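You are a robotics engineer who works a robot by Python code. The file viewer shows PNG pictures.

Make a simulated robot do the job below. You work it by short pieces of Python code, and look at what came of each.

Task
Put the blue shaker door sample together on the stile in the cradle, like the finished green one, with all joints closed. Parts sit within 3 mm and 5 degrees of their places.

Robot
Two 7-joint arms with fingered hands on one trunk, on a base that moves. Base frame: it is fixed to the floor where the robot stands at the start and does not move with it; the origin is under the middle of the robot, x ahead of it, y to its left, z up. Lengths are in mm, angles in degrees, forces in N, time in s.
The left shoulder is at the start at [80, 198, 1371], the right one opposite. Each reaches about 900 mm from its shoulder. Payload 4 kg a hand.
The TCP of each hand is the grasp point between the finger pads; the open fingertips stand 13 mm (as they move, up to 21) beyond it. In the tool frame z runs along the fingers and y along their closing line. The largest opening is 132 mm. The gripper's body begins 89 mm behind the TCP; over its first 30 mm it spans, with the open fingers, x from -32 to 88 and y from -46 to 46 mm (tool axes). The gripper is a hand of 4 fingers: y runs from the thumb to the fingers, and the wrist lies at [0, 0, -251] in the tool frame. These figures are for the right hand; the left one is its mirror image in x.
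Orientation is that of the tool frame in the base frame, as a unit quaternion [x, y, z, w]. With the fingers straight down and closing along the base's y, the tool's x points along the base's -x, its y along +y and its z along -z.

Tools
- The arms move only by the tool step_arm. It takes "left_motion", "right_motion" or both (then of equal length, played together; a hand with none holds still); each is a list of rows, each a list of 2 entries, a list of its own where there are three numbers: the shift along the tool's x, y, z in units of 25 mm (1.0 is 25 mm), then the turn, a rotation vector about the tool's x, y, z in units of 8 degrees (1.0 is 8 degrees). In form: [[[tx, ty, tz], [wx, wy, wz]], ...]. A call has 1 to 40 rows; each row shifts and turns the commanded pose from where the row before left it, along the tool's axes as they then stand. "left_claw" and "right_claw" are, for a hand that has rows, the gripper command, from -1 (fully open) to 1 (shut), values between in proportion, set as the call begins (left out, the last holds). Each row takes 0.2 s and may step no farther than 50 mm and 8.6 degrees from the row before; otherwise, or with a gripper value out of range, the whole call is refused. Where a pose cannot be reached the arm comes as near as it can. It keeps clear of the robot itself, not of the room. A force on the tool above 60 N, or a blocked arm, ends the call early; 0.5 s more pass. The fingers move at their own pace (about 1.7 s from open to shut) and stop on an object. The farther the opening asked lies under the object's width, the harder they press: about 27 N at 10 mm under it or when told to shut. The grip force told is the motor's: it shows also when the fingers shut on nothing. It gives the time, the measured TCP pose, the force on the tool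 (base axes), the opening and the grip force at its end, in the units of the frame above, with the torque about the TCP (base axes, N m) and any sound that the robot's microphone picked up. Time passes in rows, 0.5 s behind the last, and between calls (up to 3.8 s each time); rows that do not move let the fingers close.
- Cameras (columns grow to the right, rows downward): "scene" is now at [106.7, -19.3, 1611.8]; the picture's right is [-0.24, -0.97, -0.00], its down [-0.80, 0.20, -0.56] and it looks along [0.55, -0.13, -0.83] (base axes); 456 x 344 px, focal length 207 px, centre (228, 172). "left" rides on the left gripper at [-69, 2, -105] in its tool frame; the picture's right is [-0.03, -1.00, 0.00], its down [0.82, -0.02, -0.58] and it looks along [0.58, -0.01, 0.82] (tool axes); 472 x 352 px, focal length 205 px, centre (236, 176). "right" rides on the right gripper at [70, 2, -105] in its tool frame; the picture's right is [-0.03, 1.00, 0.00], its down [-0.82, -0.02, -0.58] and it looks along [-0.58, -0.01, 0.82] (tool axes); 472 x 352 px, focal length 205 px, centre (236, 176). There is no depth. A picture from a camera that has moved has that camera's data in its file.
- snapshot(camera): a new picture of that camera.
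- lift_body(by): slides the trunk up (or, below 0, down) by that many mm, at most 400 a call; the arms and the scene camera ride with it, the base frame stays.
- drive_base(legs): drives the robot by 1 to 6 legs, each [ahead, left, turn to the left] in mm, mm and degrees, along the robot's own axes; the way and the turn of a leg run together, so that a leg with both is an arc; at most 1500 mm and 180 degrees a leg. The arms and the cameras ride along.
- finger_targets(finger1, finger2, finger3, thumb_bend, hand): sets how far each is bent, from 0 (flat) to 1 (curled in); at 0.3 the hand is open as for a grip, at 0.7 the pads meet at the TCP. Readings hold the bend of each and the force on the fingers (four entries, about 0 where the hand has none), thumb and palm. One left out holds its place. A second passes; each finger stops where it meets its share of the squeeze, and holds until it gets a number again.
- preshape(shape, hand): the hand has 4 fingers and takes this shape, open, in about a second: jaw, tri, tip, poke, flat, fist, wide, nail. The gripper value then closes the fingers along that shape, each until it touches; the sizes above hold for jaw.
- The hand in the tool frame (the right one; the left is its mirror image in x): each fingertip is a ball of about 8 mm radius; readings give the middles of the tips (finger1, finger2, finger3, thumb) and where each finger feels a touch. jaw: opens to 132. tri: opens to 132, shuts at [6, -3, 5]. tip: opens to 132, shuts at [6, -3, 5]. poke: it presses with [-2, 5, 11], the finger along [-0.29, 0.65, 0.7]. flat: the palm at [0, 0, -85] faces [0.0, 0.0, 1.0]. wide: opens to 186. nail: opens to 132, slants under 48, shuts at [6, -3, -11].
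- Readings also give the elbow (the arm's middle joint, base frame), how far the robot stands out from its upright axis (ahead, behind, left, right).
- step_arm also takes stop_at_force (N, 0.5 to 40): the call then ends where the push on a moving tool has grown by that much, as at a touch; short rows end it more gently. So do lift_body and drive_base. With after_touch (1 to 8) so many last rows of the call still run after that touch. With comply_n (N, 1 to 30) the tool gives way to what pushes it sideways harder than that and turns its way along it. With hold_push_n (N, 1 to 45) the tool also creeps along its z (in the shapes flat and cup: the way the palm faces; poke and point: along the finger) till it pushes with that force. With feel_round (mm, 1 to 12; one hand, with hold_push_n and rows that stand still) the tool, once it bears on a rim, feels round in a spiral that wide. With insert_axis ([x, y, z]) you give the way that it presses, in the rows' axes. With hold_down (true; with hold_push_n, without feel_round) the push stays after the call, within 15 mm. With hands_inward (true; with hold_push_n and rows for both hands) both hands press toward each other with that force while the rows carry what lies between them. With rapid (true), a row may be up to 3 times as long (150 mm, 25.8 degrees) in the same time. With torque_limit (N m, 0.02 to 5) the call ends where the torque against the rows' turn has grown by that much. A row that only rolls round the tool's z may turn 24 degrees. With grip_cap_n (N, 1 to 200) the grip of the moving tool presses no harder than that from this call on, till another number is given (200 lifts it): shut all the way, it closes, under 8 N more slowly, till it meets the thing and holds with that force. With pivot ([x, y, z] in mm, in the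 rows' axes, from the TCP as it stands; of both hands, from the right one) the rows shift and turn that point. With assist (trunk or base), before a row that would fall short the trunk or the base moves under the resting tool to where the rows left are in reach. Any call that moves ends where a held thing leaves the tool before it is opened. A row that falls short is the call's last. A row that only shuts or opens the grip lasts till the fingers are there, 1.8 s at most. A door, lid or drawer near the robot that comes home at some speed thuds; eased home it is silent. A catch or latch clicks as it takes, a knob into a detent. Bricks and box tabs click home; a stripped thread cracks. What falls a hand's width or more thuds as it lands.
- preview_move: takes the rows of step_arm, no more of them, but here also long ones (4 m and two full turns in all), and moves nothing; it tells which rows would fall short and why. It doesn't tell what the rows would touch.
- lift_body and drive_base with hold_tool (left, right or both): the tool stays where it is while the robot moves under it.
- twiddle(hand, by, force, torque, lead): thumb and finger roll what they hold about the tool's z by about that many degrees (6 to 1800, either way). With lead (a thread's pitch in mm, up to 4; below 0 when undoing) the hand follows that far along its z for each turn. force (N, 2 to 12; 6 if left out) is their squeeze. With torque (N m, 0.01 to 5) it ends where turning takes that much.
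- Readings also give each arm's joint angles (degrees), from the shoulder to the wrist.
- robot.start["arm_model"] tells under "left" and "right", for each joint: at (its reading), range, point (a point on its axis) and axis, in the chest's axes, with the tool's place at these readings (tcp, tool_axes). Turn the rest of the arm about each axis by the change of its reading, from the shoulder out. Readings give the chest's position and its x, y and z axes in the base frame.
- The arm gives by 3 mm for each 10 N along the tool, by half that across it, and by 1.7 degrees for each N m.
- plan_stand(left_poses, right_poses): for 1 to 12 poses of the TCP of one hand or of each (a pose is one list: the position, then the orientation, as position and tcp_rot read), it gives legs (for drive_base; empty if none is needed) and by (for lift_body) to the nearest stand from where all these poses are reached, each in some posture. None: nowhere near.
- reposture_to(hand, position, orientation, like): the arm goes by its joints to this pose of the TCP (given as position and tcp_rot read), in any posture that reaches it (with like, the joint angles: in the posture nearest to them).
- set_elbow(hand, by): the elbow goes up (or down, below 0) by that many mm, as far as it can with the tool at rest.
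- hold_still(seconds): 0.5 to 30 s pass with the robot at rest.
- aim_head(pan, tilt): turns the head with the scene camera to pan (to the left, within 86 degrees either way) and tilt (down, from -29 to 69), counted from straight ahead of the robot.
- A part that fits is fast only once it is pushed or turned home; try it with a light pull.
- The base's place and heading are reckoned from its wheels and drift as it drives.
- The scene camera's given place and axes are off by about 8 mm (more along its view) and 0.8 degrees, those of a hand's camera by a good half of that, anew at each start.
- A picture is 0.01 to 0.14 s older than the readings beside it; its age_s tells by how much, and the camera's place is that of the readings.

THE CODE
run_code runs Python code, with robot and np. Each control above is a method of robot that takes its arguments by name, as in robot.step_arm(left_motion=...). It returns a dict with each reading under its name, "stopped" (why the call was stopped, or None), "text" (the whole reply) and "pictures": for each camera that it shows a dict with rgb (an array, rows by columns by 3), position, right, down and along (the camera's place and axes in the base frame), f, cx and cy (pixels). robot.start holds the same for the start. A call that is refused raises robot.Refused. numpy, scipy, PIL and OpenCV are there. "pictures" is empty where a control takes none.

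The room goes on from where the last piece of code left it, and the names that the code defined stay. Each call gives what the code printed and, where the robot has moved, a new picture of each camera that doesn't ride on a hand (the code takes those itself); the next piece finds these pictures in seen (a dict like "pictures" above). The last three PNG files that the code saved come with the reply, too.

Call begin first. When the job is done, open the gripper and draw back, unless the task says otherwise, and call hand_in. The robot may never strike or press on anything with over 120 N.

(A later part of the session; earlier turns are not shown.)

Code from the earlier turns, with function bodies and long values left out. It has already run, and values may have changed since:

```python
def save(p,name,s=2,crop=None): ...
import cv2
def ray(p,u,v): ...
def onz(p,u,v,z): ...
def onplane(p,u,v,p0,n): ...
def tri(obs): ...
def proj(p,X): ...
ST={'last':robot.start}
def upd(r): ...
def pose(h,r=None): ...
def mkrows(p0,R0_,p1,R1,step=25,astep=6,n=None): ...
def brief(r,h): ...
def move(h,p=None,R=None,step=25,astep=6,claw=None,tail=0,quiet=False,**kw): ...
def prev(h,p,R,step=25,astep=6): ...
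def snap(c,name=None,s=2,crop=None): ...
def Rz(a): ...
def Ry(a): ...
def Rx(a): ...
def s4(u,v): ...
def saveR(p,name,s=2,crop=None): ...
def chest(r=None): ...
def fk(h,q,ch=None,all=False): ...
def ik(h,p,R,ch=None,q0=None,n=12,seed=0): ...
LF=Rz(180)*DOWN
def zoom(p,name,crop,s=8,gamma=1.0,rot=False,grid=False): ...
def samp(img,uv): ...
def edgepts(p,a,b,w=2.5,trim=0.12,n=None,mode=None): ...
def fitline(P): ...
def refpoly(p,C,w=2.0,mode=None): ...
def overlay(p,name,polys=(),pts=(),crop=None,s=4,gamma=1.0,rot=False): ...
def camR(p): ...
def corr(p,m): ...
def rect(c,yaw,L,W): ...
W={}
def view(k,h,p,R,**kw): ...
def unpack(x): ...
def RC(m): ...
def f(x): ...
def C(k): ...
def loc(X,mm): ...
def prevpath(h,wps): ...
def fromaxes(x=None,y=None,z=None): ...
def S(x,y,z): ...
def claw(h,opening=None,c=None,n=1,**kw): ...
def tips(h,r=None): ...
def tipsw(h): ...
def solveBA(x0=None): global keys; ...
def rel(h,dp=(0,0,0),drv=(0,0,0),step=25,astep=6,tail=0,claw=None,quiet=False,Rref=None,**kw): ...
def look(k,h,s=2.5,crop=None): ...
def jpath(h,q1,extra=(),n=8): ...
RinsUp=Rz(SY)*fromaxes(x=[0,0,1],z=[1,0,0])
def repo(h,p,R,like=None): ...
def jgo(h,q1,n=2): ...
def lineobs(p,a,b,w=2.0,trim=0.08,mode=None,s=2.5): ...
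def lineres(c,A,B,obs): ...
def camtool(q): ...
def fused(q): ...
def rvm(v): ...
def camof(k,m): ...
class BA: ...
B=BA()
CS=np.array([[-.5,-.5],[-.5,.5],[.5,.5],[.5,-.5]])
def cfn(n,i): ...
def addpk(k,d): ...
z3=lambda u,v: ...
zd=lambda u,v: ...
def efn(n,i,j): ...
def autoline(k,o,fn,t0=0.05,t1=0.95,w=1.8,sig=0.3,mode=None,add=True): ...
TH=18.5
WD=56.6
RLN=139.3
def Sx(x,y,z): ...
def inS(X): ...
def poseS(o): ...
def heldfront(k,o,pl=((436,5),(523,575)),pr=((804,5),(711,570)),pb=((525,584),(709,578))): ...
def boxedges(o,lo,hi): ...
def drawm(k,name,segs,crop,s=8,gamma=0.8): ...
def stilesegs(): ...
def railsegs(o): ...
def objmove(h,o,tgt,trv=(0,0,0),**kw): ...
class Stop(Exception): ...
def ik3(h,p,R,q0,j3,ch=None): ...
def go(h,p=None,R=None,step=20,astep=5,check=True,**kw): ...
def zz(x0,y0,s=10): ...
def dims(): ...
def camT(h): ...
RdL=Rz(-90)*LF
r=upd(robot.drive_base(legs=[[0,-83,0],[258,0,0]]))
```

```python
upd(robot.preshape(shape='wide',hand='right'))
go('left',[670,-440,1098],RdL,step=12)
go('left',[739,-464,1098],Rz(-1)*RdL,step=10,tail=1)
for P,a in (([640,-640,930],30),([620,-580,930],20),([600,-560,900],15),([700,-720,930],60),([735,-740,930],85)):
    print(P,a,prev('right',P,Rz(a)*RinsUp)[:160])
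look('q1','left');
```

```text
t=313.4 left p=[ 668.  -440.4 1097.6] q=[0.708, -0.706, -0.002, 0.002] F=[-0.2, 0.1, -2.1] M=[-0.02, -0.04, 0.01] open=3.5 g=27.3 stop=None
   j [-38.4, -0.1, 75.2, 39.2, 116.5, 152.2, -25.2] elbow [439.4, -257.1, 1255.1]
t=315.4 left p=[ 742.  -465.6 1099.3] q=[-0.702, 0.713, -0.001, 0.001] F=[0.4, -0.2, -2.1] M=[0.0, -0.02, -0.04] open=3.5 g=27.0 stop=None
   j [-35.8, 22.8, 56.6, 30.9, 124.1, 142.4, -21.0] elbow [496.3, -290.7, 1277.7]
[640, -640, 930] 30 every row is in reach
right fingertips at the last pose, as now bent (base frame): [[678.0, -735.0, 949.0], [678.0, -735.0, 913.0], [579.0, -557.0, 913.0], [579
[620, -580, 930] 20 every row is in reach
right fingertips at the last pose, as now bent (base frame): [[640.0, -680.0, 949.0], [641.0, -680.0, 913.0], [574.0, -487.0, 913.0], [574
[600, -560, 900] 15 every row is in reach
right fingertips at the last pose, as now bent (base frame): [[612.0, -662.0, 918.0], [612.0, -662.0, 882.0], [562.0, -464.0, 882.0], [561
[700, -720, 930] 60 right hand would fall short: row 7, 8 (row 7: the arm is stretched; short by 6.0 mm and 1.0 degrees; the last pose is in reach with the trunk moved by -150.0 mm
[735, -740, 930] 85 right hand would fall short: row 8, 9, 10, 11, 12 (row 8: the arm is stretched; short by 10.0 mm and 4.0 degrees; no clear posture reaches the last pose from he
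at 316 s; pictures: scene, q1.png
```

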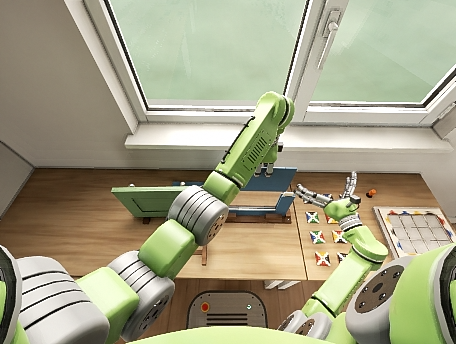

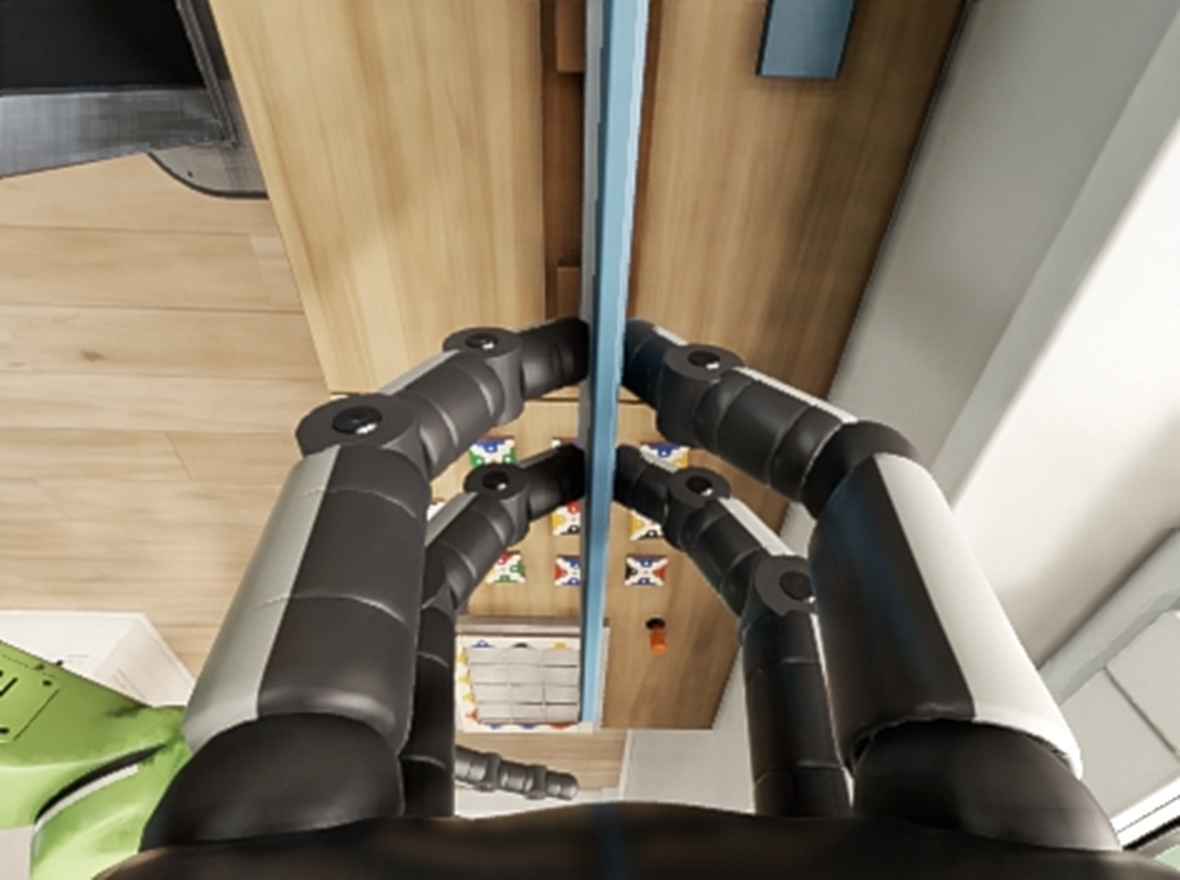

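```python
go('right',[680,-720,1060],Rz(15)*RinsUp)
go('right',[680,-740,980],Rz(55)*RinsUp,tail=1);look('r1','right')
go('right',[630,-640,930],Rz(35)*RinsUp,tail=1);look('r2','right')
go('right',[600,-540,920],Rz(15)*RinsUp,tail=1);look('r3','right');
```

```text
t=317.5 right p=[ 681.4 -721.1 1062.1] q=[0.703, 0.088, 0.7, -0.087] F=[0.0, -0.3, 0.4] M=[0.01, 0.0, 0.02] open=184.6 g=0.1 stop=None
   j [60.9, -21.0, 16.4, 95.3, -116.6, 89.2, 154.4] elbow [287.3, -517.5, 1096.3]
t=319.7 right p=[ 679.1 -739.9  976.3] q=[0.629, 0.319, 0.633, -0.319] F=[0.0, -0.7, -0.3] M=[0.0, -0.03, -0.01] open=184.6 g=0.1 stop=None
   j [60.4, 31.1, -4.0, 36.7, -159.2, 145.6, 93.0] elbow [402.0, -716.3, 1145.5]
t=322.3 right p=[ 627.9 -641.   930.8] q=[0.676, 0.208, 0.676, -0.208] F=[0.3, -1.1, -0.7] M=[0.0, 0.02, 0.0] open=184.6 g=0.1 stop=None
   j [64.0, -9.2, 4.1, 72.0, -134.4, 120.4, 115.4] elbow [301.2, -539.5, 1083.9]
Traceback (most recent call last):
  File "code80", line 5, in <module>
    go('right',[600,-540,920],Rz(15)*RinsUp,tail=1);look('r3','right');
    ~~^^^^^^^^^^^^^^^^^^^^^^^^^^^^^^^^^^^^^^^^^^^^^
  File "code54", line 8, in go
    if 'every row is in reach' not in t:raise Stop('preview: '+t)
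                                        ^^^^^^^^^^^^^^^^^^^^^^^^^
Stop: preview: right hand would fall short: row 6 (row 6: the arm would meet the robot's body; short by 18.0 mm and 3.0 degrees; the last pose is in reach with the trunk moved by -750.0 mm; with assist the robot looks for a place from which the rows are in reach)
right fingertips at the last pose, as now bent (base frame): [[613.0, -640.0, 939.0], [613.0, -640.0, 903.0], [565.0, -442.0, 903.0], [564.0, -444.0, 940.0]]
at 323 s; pictures: scene, r1.png, r2.png
```

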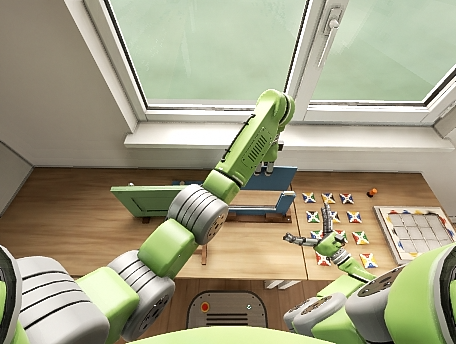

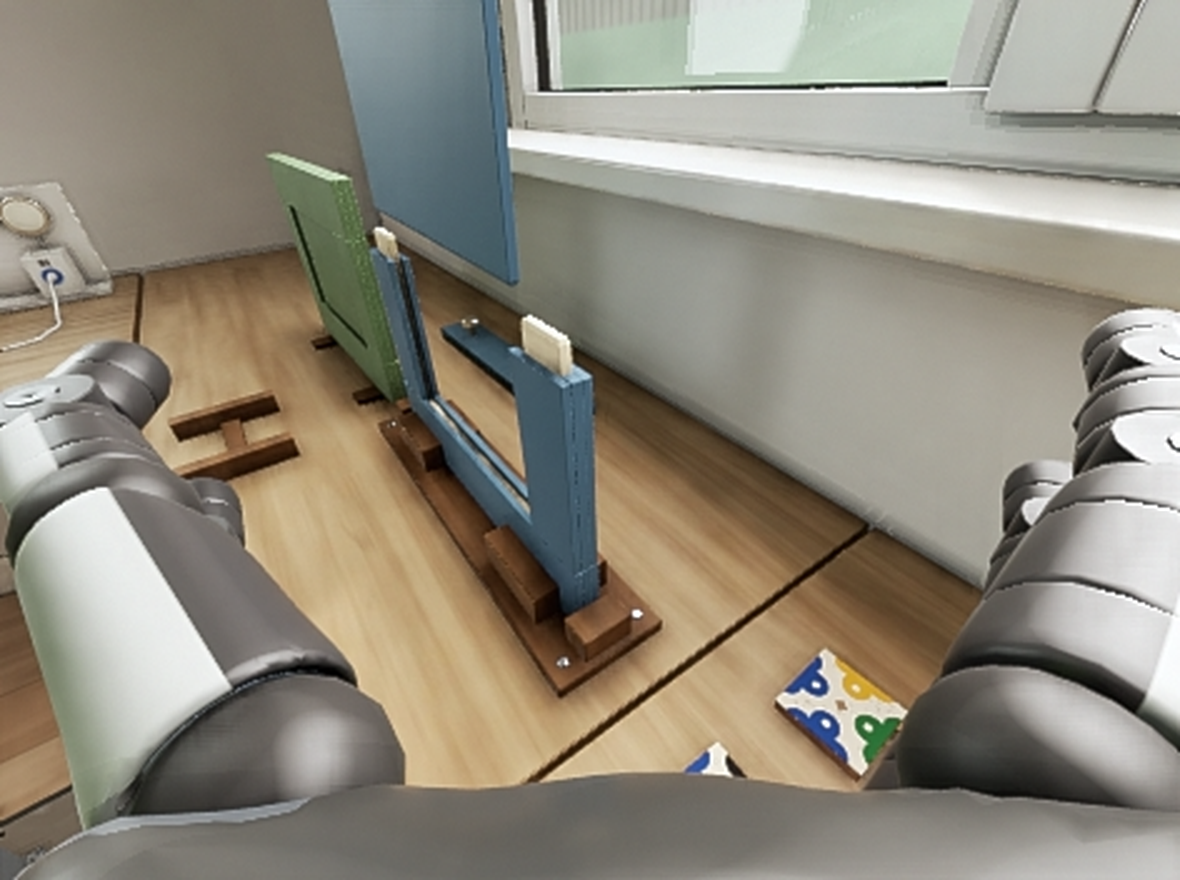

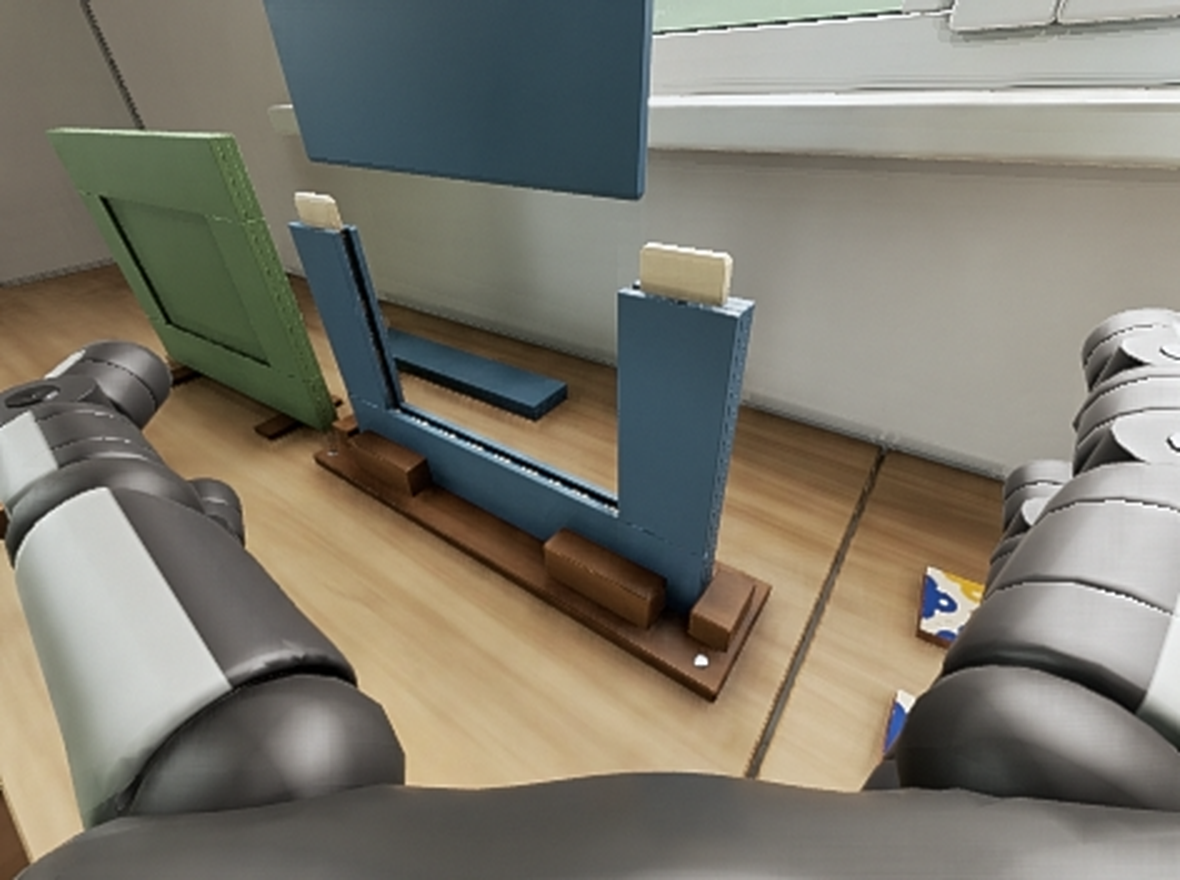

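```python
go('right',[660,-600,900],Rz(25)*RinsUp)
for P,a in (([680,-480,900],10),([670,-480,880],20),([680,-500,900],20),([680,-440,880],15),([680,-470,870],0)):
    print(P,a,prev('right',P,Rz(a)*RinsUp)[:160])
```

```text
t=324.0 right p=[ 660.5 -598.5  900.3] q=[0.69, 0.146, 0.693, -0.147] F=[0.5, -0.2, -0.2] M=[-0.01, 0.03, 0.02] open=184.6 g=0.1 stop=None
   j [50.7, -14.8, 2.1, 71.6, -109.0, 92.0, 120.5] elbow [273.6, -511.4, 1087.7]
[680, -480, 900] 10 every row is in reach
right fingertips at the last pose, as now bent (base frame): [[684.0, -582.0, 919.0], [684.0, -583.0, 883.0], [653.0, -381.0, 882.0], [652
[670, -480, 880] 20 every row is in reach
right fingertips at the last pose, as now bent (base frame): [[692.0, -580.0, 899.0], [692.0, -580.0, 863.0], [626.0, -387.0, 862.0], [626
[680, -500, 900] 20 every row is in reach
right fingertips at the last pose, as now bent (base frame): [[702.0, -600.0, 919.0], [702.0, -600.0, 883.0], [636.0, -407.0, 882.0], [636
[680, -440, 880] 15 every row is in reach
right fingertips at the last pose, as now bent (base frame): [[693.0, -542.0, 899.0], [693.0, -542.0, 863.0], [644.0, -344.0, 862.0], [644
[680, -470, 870] 0 every row is in reach
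right fingertips at the last pose, as now bent (base frame): [[666.0, -571.0, 888.0], [666.0, -571.0, 852.0], [670.0, -367.0, 852.0], [669
at 324 s; pictures: scene
```

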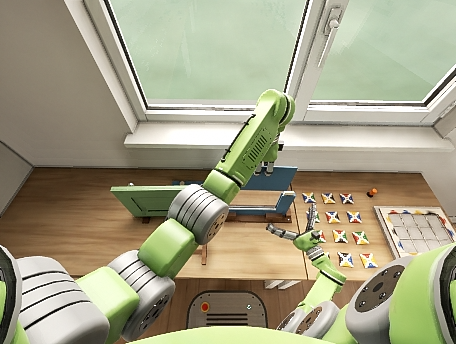

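```python
go('right',[675,-480,895],Rz(8)*RinsUp,tail=1);look('r3','right')
zoom(W['r3'],'a.png',(90,30,180,100),10,0.7)
zoom(W['r3'],'b.png',(370,10,470,90),10,0.7)
```

```text
t=325.6 right p=[ 676.6 -479.2  895.6] q=[0.706, 0.043, 0.705, -0.044] F=[-1.1, 0.1, -0.4] M=[-0.01, 0.02, 0.01] open=184.6 g=0.0 stop=None
   j [-16.7, -23.9, 0.3, 78.8, 5.9, 41.9, 65.5] elbow [207.7, -574.6, 1100.2]
at 326 s; pictures: scene, r3.png, a.png, b.png
```

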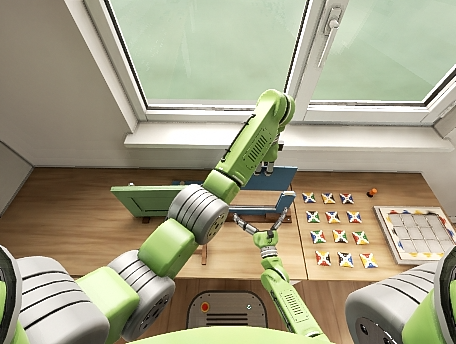

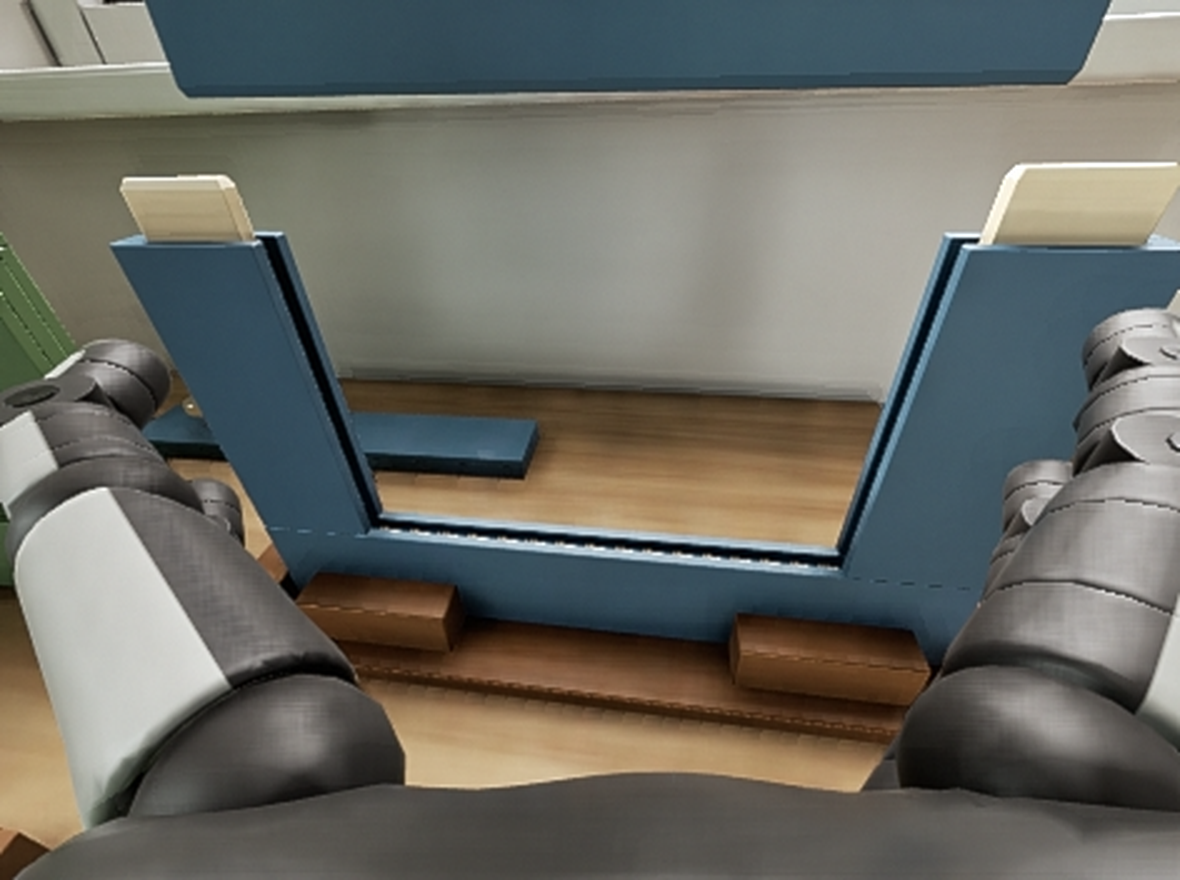

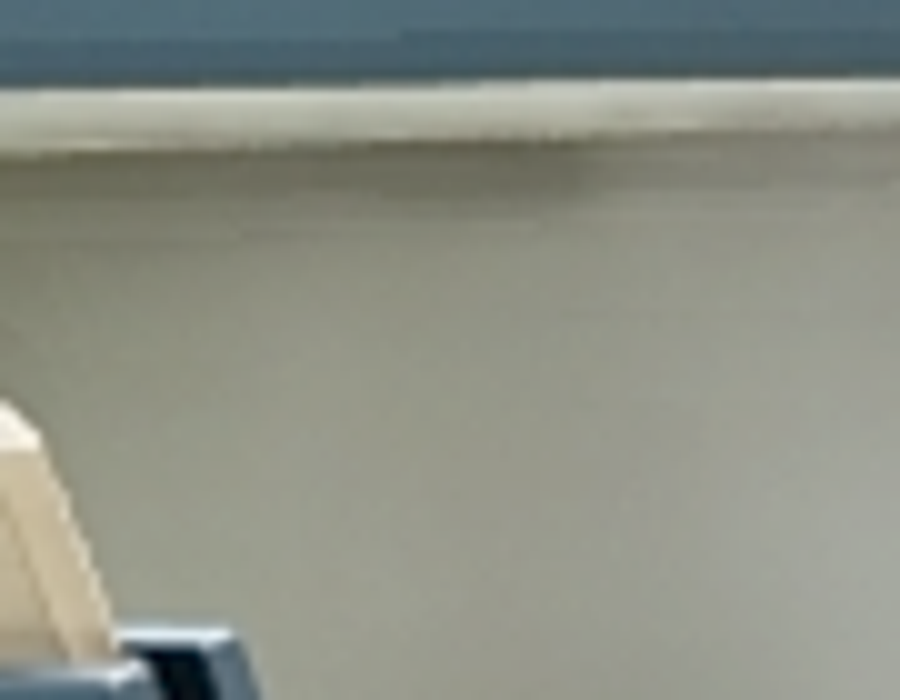

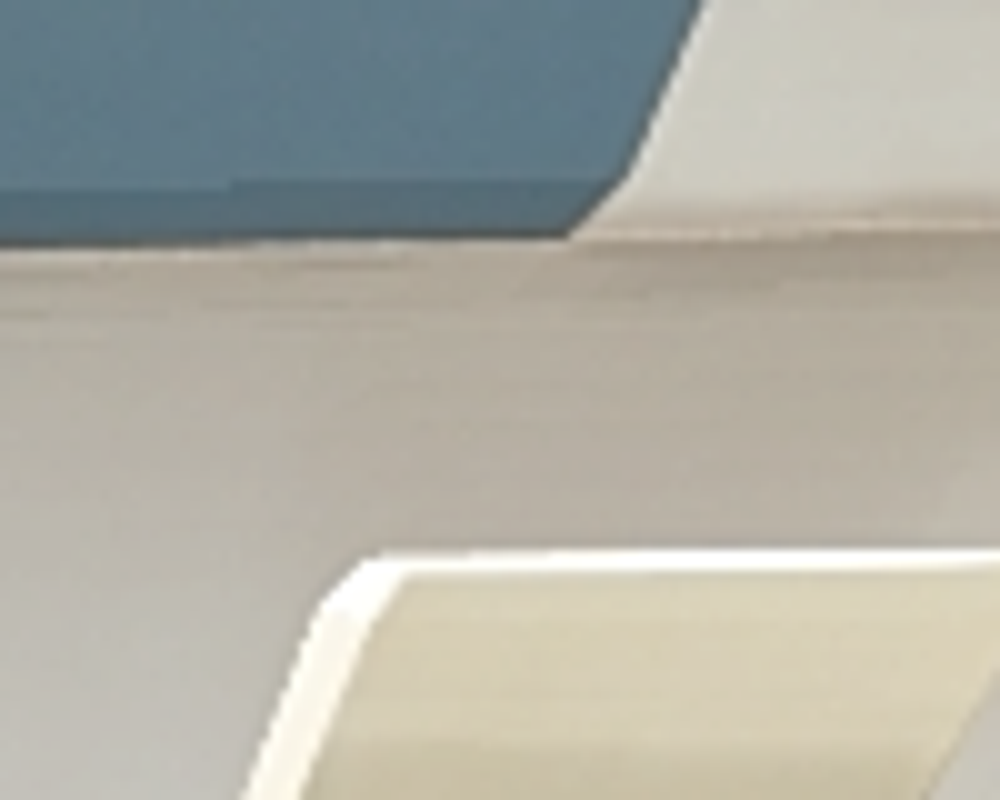

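```python
import pickle
B0=B
B=BA()
for n in('m_right','m_left','d_stile','d_groove','d_base','d_panel','d_rail','d_st2'):B.par(n,B0.P[n],[.5]*3+[.1]*3 if n[0]=='m' else 0.4)
B.par('stile',B0.P['stile'],[10,10,0.8,0.6])
def Sx(x,y,z):return B.X('stile',[x,y,z])
B.par('RL',np.r_[Sx(0,141.5,0),0,0,-1]);B.par('RR',np.r_[Sx(0,-141.5,0),0,0,-1])
def railprior(P):
    s=P['stile'];R=rvm([0,0,s[3]]);out=[]
    for o,y in(('RL',141.5),('RR',-141.5)):
        out+=list((R.T@(P[o][:3]-s[:3])-[0,y,0])/[0.3,0.5,0.2])+list((P[o][3:]-[0,0,s[3]])/[0.3,1.2,0.7])
    return out
B.extra.append(railprior)
t=TH/2;w=WD/2
def addbase(k,d):
    for i,uv in d.items():B.pt(k,'stile',[CS[i][0]*88.1-0.3,CS[i][1]*397.6,-57.4],uv,sig=0.6)
for k,o,X,uv in [('r3','RL',(-t,w,RLN),(110,243)),('r3','RL',(-t,-w,RLN),(258,245)),('r3','RL',(t,-w,RLN),(283,233)),('r3','RL',(-t,-w,0),(365,534)),('r3','RL',(-t,w,0),(268,528)),
 ('r3','RR',(-t,w,RLN),(968,248)),('r3','RR',(t,w,RLN),(945,234)),('r3','RR',(-t,w,0),(843,577)),
 ('r2','RL',(-t,w,RLN),(289,226)),('r2','RL',(t,-w,RLN),(356,226)),('r2','RR',(-t,w,RLN),(619,291)),('r2','RR',(-t,-w,RLN),(742,313)),('r2','RR',(t,-w,RLN),(754,302)),('r2','RR',(-t,w,0),(617,517)),
 ('r1','RR',(-t,-w,RLN),(568,383)),('r1','RR',(t,-w,RLN),(592,376)),('r1','RR',(-t,w,RLN),(509,349)),('r1','RL',(-t,w,RLN),(371,250)),('r1','RL',(t,-w,RLN),(411,258))]:B.pt(k,o,X,uv,sig=0.6)
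addbase('r1',{0:(561,689),3:(661,620),1:(378,423)});addbase('r2',{0:(715,692),3:(772,586),1:(315,455)})
PW=119.6;PH=153.5;PT=2.8
B.par('pan',np.r_[Sx(0,0,178),0,0,-1])
def vline(x,y):return [[x,y,0],[x,y,140]]
for k,fn,a,b in[('r3',vline(-PT,PW),(146,3),(176,82)),('r3',vline(-PT,-PW),(1109,3),(1084,66)),('r3',[[-1.4,-100,0],[-1.4,100,0]],(200,97),(1060,84)),
 ('r2',vline(-PT,PW),(265,3),(304,150)),('r2',vline(PT,-PW),(653,3),(645,183)),('r2',[[-1.4,-100,0],[-1.4,100,0]],(315,162),(630,197)),
 ('r1',vline(-PT,PW),(330,3),(372,200)),('r1',vline(PT,-PW),(497,3),(519,272)),('r1',[[-1.4,-100,0],[-1.4,100,0]],(382,214),(505,282))]:
    B.ln(k,'pan',fn,lineobs(W[k],a,b,mode=[1,0.5,0]),0.3)
B.solve()
def autorails(k,ls):
    for o,X,t0,t1 in ls:autoline(k,o,X,t0,t1,w=1.5,mode=[1,0.3,-0.5])
autorails('r3',[('RL',vline(-t,w),0.05,0.95),('RL',vline(t,-w),0.65,0.97),('RR',vline(t,w),0.05,0.95)])
autorails('r2',[('RL',vline(-t,w),0.05,0.95),('RL',vline(t,-w),0.5,0.95),('RR',vline(-t,w),0.05,0.95),('RR',vline(t,-w),0.05,0.95)])
autorails('r1',[('RR',vline(t,-w),0.1,0.7),('RR',vline(-t,w),0.35,0.7),('RL',vline(t,-w),0.05,0.95)])
B.solve()
for o in('RL','RR','pan'):print(o,poseS(o))
print('tops',inS(B.X('RL',[0,-w,RLN])),inS(B.X('RR',[0,w,RLN])),'pan corners',[inS(B.X('pan',[0,y,z])) for y in(PW,-PW) for z in(0,PH)],'tcp',inS(pose('left')[0]))
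def pansegs():return boxedges('pan',[-PT,-PW,0],[PT,PW,PH])
def framesegs():return sum([boxedges(o,[-t,-w,0],[t,w,RLN]) for o in('RL','RR')],[])
drawm('r2','a.png',pansegs()+framesegs(),(100,0,320,230),5)
B.view('q1');drawm('q1','b.png',pansegs()+framesegs(),(200,0,290,300),4)
```

```text
cost 43.5 126 64
m_right [-4.94, 4.66, 1.22, 0.21, -0.38, 0.17] [0.48, 0.45, 0.47, 0.08, 0.08, 0.08]
m_left [-2.61, -2.11, -2.11, -0.39, 0.03, -0.25] [0.5, 0.5, 0.5, 0.1, 0.1, 0.1]
d_stile [339.55, 18.38] [0.4, 0.4]
d_groove [320.89, 6.92] [0.4, 0.4]
d_base [397.56, 88.08] [0.4, 0.4]
d_panel [239.16, 153.29] [0.4, 0.4]
d_rail [139.06, 56.45] [0.4, 0.4]
d_st2 [338.22, 56.63] [0.4, 0.4]
stile [743.02, -464.56, 779.09, -1.09] [0.81, 0.74, 0.55, 0.16]
RL [745.74, -323.13, 779.11, -0.11, 0.3, -0.78] [0.99, 0.82, 0.57, 0.22, 0.33, 0.53]
RR [740.35, -605.67, 779.11, 0.04, 0.53, -0.79] [0.8, 0.76, 0.55, 0.17, 0.27, 0.54]
pan [736.69, -466.85, 958.47, 1.02, 1.94, -1.06] [0.64, 0.67, 0.56, 0.09, 0.26, 0.13]
  outlier r3 RL [258.0, 245.0] [-2.   0.1]
  outlier r1 pan [[502.0, 3.0], [517.0, 272.0]] [ 1.4 -0.5]
cost 51.8 146 64
m_right [-4.95, 4.72, 1.19, 0.2, -0.39, 0.18] [0.47, 0.45, 0.46, 0.08, 0.08, 0.08]
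m_left [-2.61, -2.11, -2.11, -0.39, 0.03, -0.25] [0.5, 0.5, 0.5, 0.1, 0.1, 0.1]
d_stile [339.55, 18.38] [0.4, 0.4]
d_groove [320.89, 6.92] [0.4, 0.4]
d_base [397.56, 88.08] [0.4, 0.4]
d_panel [239.16, 153.29] [0.4, 0.4]
d_rail [139.06, 56.45] [0.4, 0.4]
d_st2 [338.22, 56.63] [0.4, 0.4]
stile [742.63, -464.58, 779.16, -1.11] [0.75, 0.71, 0.55, 0.14]
RL [745.36, -323.09, 779.16, -0.15, 0.14, -1.44] [0.89, 0.76, 0.57, 0.2, 0.22, 0.36]
RR [739.84, -605.76, 779.19, 0.03, 0.34, -1.24] [0.7, 0.69, 0.55, 0.12, 0.19, 0.43]
pan [736.61, -466.78, 958.43, 1.03, 2.01, -1.05] [0.64, 0.65, 0.55, 0.08, 0.25, 0.13]
  outlier r3 RL [258.0, 245.0] [-3.   0.3]
  outlier r1 RR [568.0, 383.0] [-2.1  1.5]
  outlier r1 pan [[502.0, 3.0], [517.0, 272.0]] [ 1.6 -0.3]
RL ([-0.02, 141.51, 0.0], [-0.15, 0.14, -0.33])
RR ([-0.04, -141.21, 0.03], [0.02, 0.34, -0.13])
pan ([-5.97, -2.32, 179.27], [1.01, 2.02, 0.06])
tops [  0.2 113.6 139.4] [   0.8 -113.   139.3] pan corners [array([ -6.1, 117.3, 181.4]), array([ -0.7, 114.6, 334.8]), array([  -5.9, -121.9,  177.2]), array([  -0.5, -124.6,  330.5])] tcp [ -1.1  -0.9 320. ]
at 326 s; pictures: a.png, b.png
```

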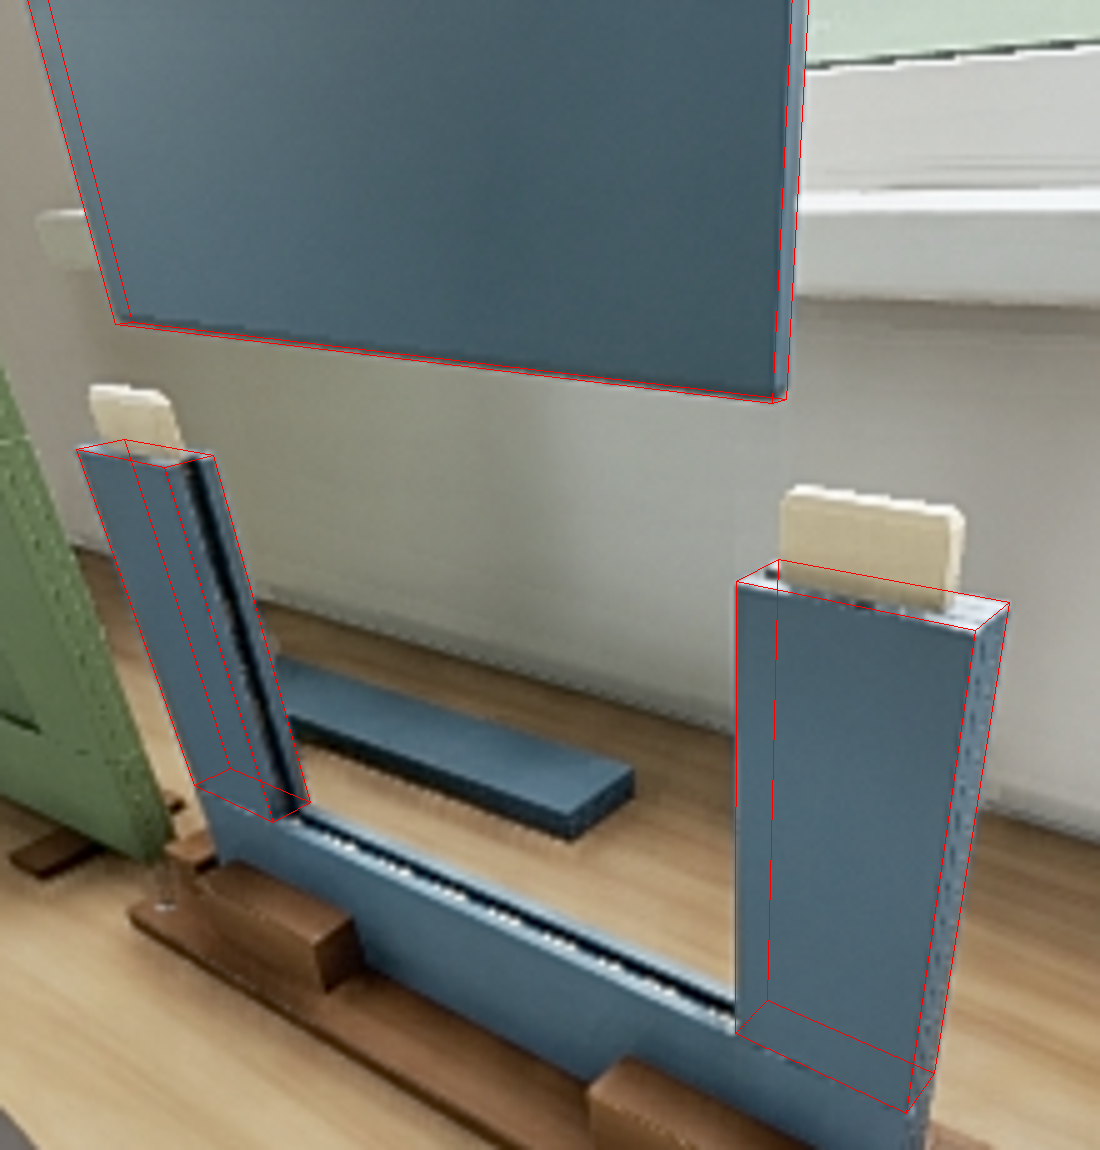

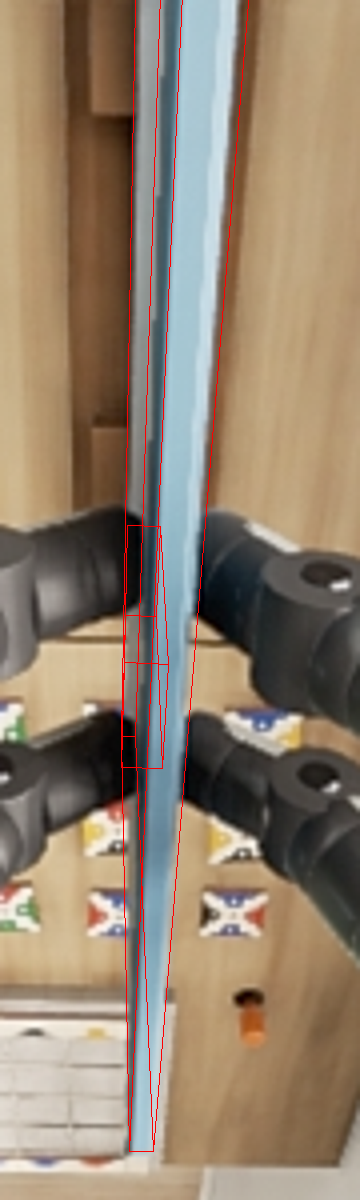

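```python
def remeasure(k,base_view,t1=0.15,bottom=True,t0=0.05):
    look(k,'right');B.view(k)
    W[k]['fz']=fused(W[base_view]);B.P['v_'+k]=B.P['v_'+base_view].copy();B.pr['v_'+k]=(B.P['v_'+k].copy(),np.array([.4]*3+[.06]*3))
    B.obs=[o for o in B.obs if o[1]!='pan']
    # frame edges pin the view
    autorails(k,[('RL',vline(-t,w),0.05,0.95),('RR',vline(-t,w),0.1,0.9)][:1])
    autoline(k,'RL',[[-t,w,RLN],[-t,-w,RLN]],0.3,0.8,w=1.5,sig=0.6,add=False)
    B.obs=[o for o in B.obs if o[0]!=k]
    for fn,a,b in[(vline(-PT,PW),t0,t1),(vline(-PT,-PW),t0,t1)]+([([[-1.4,-100,0],[-1.4,100,0]],0,1)] if bottom else []):
        autoline(k,'pan',fn,a,b,w=3,mode=[1,0.5,0],sig=0.25)
    B.pr['pan']=(B.P['pan'].copy(),np.array([1.5,1.5,1.5,.3,.3,.2]))
    B.solve(free=['pan'],views=[k]);print(poseS('pan'))
objmove('left','pan',[0.5,0.2,165],trv=[0,0.2,0],step=4,tail=2)
remeasure('r4','r3',0.23)
print('r3 vs r4 static shift',cv2.phaseCorrelate(W['r3']['rgb'][170:290,110:380,1].astype(float),W['r4']['rgb'][170:290,110:380,1].astype(float)))
drawm('r4','a.png',pansegs(),(30,0,472,130),3)
```

```text
shift [  2.1   5.  -14.2] turn [-1.1 -1.8 -0.1]
t=327.3 left p=[ 741.9 -458.7 1084.1] q=[-0.698, 0.716, -0.018, 0.007] F=[-0.3, 0.1, -1.5] M=[0.0, 0.01, -0.01] open=3.5 g=26.8 stop=None
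cost 2.5 24 6
pan [742.59, -463.28, 943.91, 0.12, 0.02, -1.1] [0.2, 0.27, 0.12, 0.07, 0.27, 0.2]
([-0.06, 1.29, 164.75], [0.12, 0.02, 0.02])
r3 vs r4 static shift ((-0.0790908709974758, 0.08567636984564331), 0.889266742036881)
at 328 s; pictures: scene, r4.png, a.png
```

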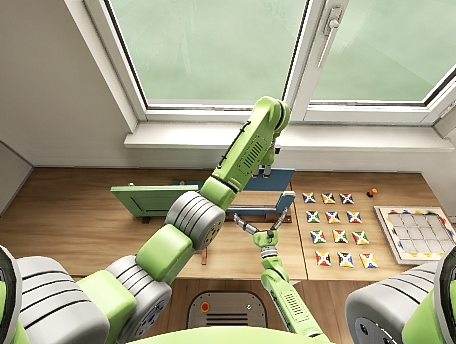

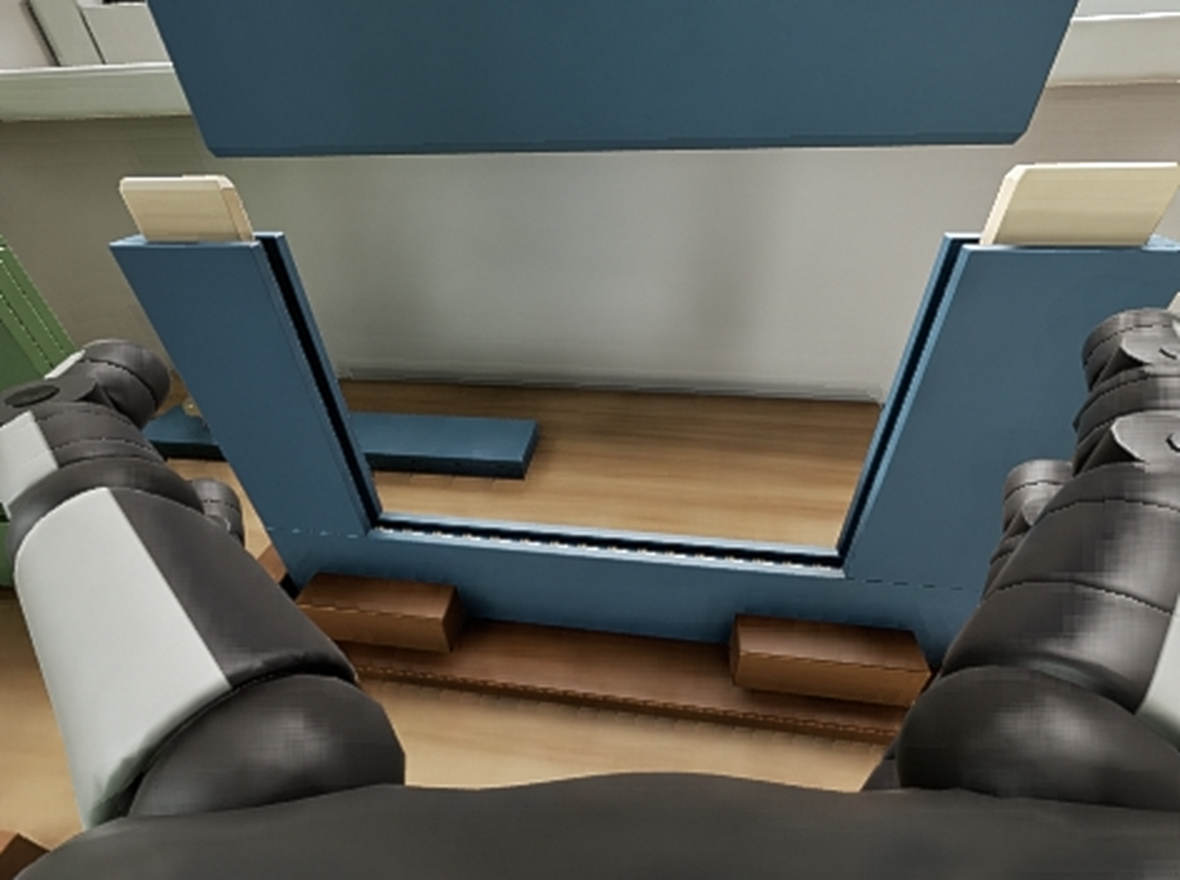

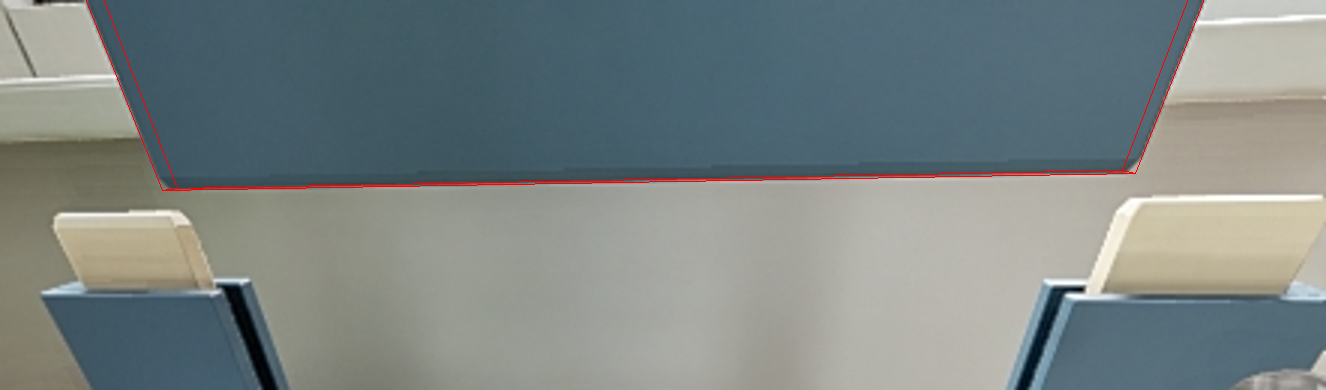

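```python
objmove('left','pan',[0.5,0.3,161],trv=[0,0.2,0],step=3,tail=1)
r=objmove('left','pan',[0.5,0.3,143],trv=[0,0.2,0],step=1.5,tail=2,stop_at_force=3)
remeasure('r5','r3',0.35,t0=0.16)
zoom(W['r5'],'a.png',(60,55,140,115),11,0.7)
zoom(W['r5'],'b.png',(355,55,435,115),11,0.7)
```

```text
shift [ 1.  -0.7 -3.8] turn [-0.1  0.2 -0. ]
t=328.6 left p=[ 743.4 -458.8 1080. ] q=[-0.698, 0.716, -0.019, 0.003] F=[0.7, 0.8, -1.4] M=[-0.03, -0.02, 0.03] open=3.5 g=27.4 stop=None
shift [  0.   0. -18.] turn [-0. -0.  0.]
t=331.6 left p=[ 745.3 -461.2 1061.6] q=[-0.698, 0.716, -0.019, 0.003] F=[0.6, -0.1, -1.7] M=[0.05, 0.01, -0.01] open=3.5 g=27.1 stop=None
cost 3.5 24 6
pan [744.93, -465.79, 922.32, -0.16, 0.04, -1.15] [0.25, 0.26, 0.14, 0.08, 0.27, 0.19]
([2.33, -1.17, 143.16], [-0.16, 0.04, -0.04])
at 332 s; pictures: scene, r5.png, a.png, b.png
```

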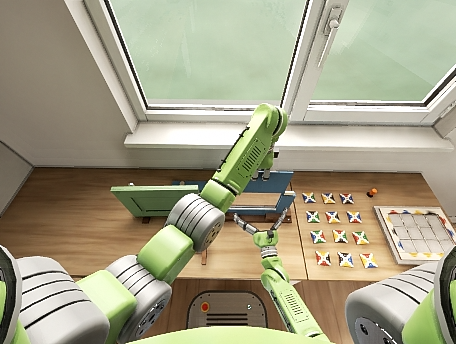

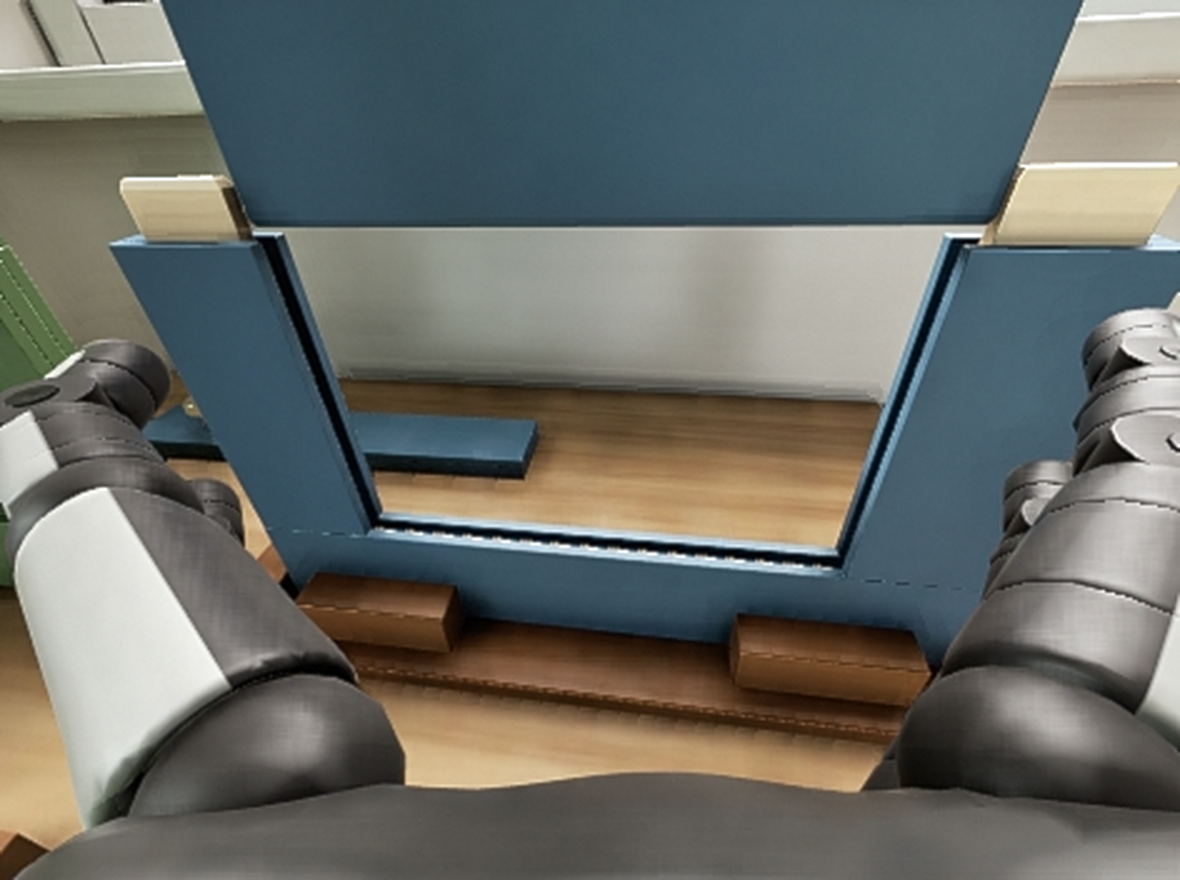

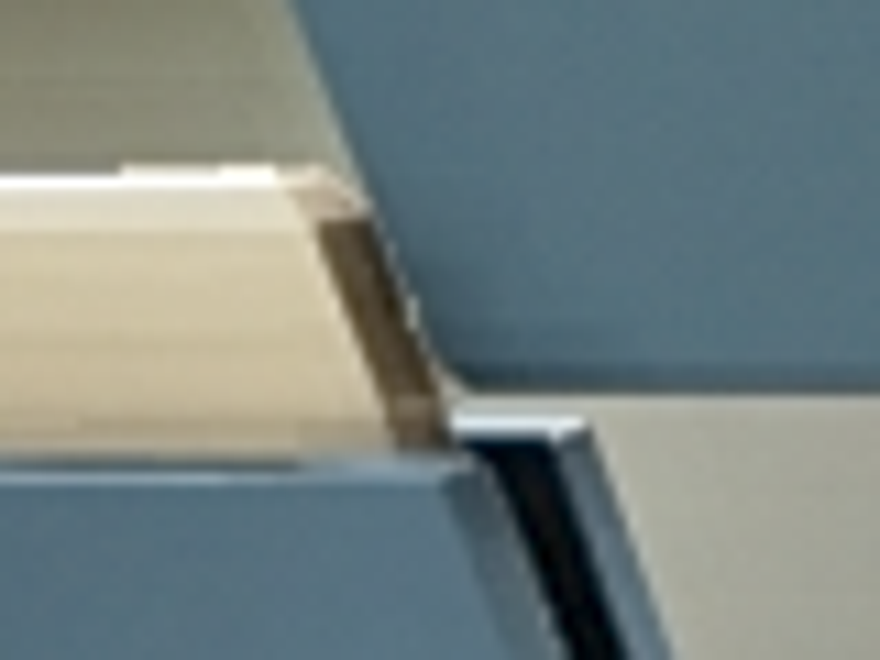

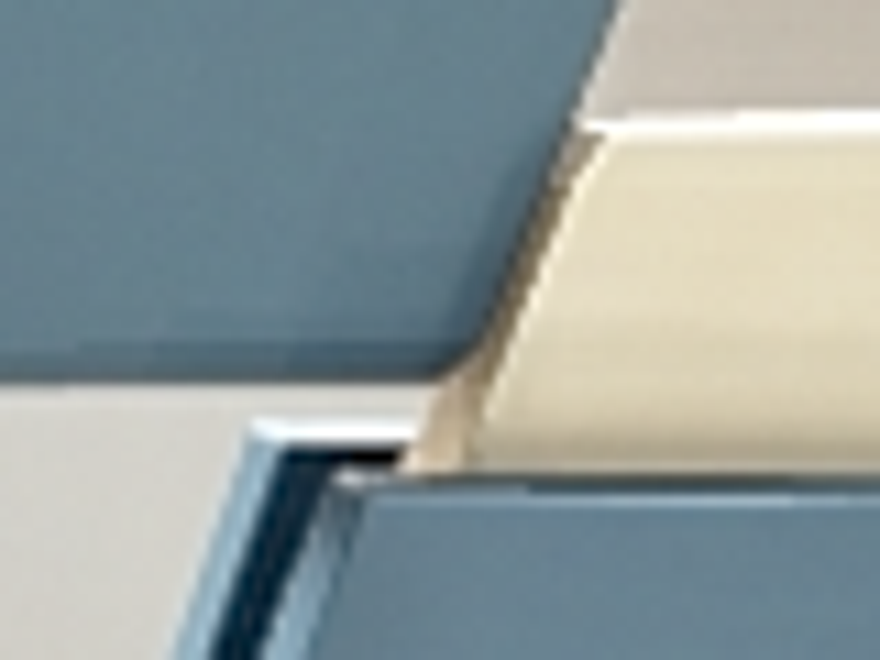

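```python
objmove('left','pan',[0.4,0.1,142.5],trv=[0,0.1,0],step=1,tail=2)
remeasure('r6','r3',0.35,t0=0.16)
zoom(W['r6'],'a.png',(60,55,140,115),8,0.7)
zoom(W['r6'],'b.png',(355,55,435,115),8,0.7)
import os;os.remove('r6.png')
```

```text
shift [-1.8  0.9 -0.6] turn [0.2 0.1 0. ]
t=333.2 left p=[ 743.  -459.2 1061. ] q=[-0.697, 0.717, -0.02, 0.005] F=[0.1, 0.5, -1.7] M=[0.0, 0.02, -0.01] open=3.5 g=27.2 stop=None
cost 2.4 24 6
pan [743.13, -464.81, 921.8, -0.11, -0.1, -1.12] [0.25, 0.26, 0.14, 0.08, 0.27, 0.19]
([0.51, -0.22, 142.64], [-0.11, -0.1, -0.01])
at 334 s; pictures: scene, a.png, b.png
```

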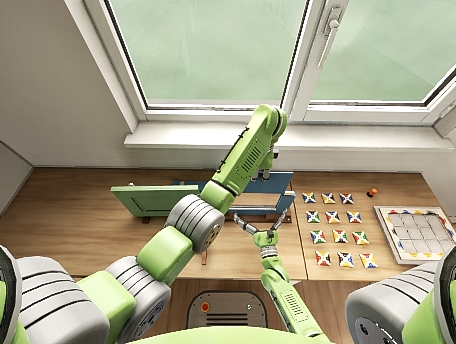

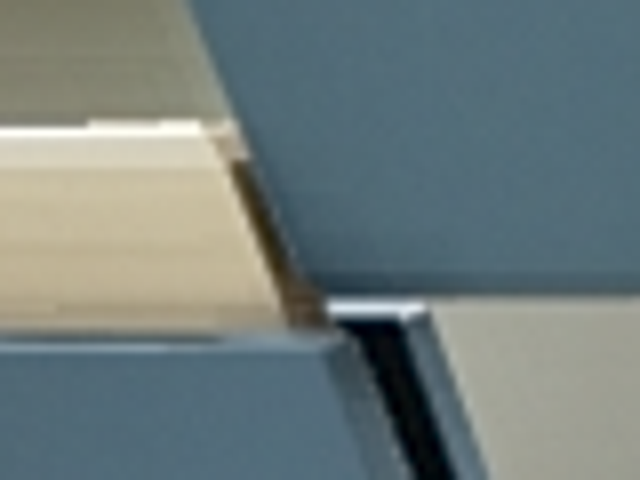

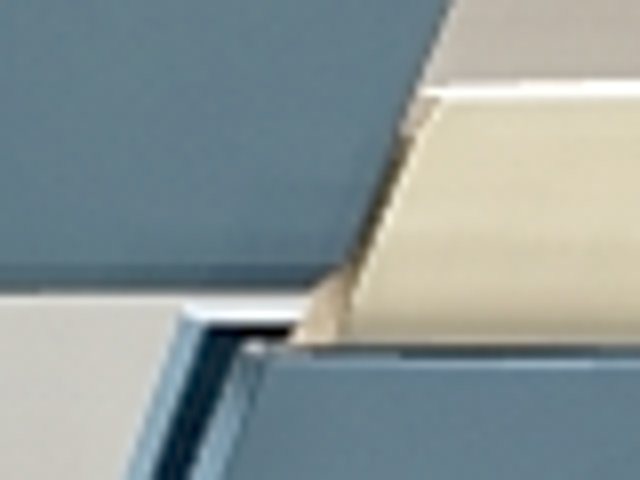

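```python
r=rel('left',[-0.3,0.3,-14],step=1,tail=2,stop_at_force=3.5);print(r.get('left_mean force'))
look('r7','right');
```

```text
t=337.3 left p=[ 742.1 -459.2 1047.9] q=[-0.698, 0.716, -0.02, 0.003] F=[0.4, 0.4, -1.7] M=[0.0, -0.01, 0.02] open=3.5 g=27.8 stop=None
[0.0, 0.15, -0.95]
at 338 s; pictures: scene, r7.png
```

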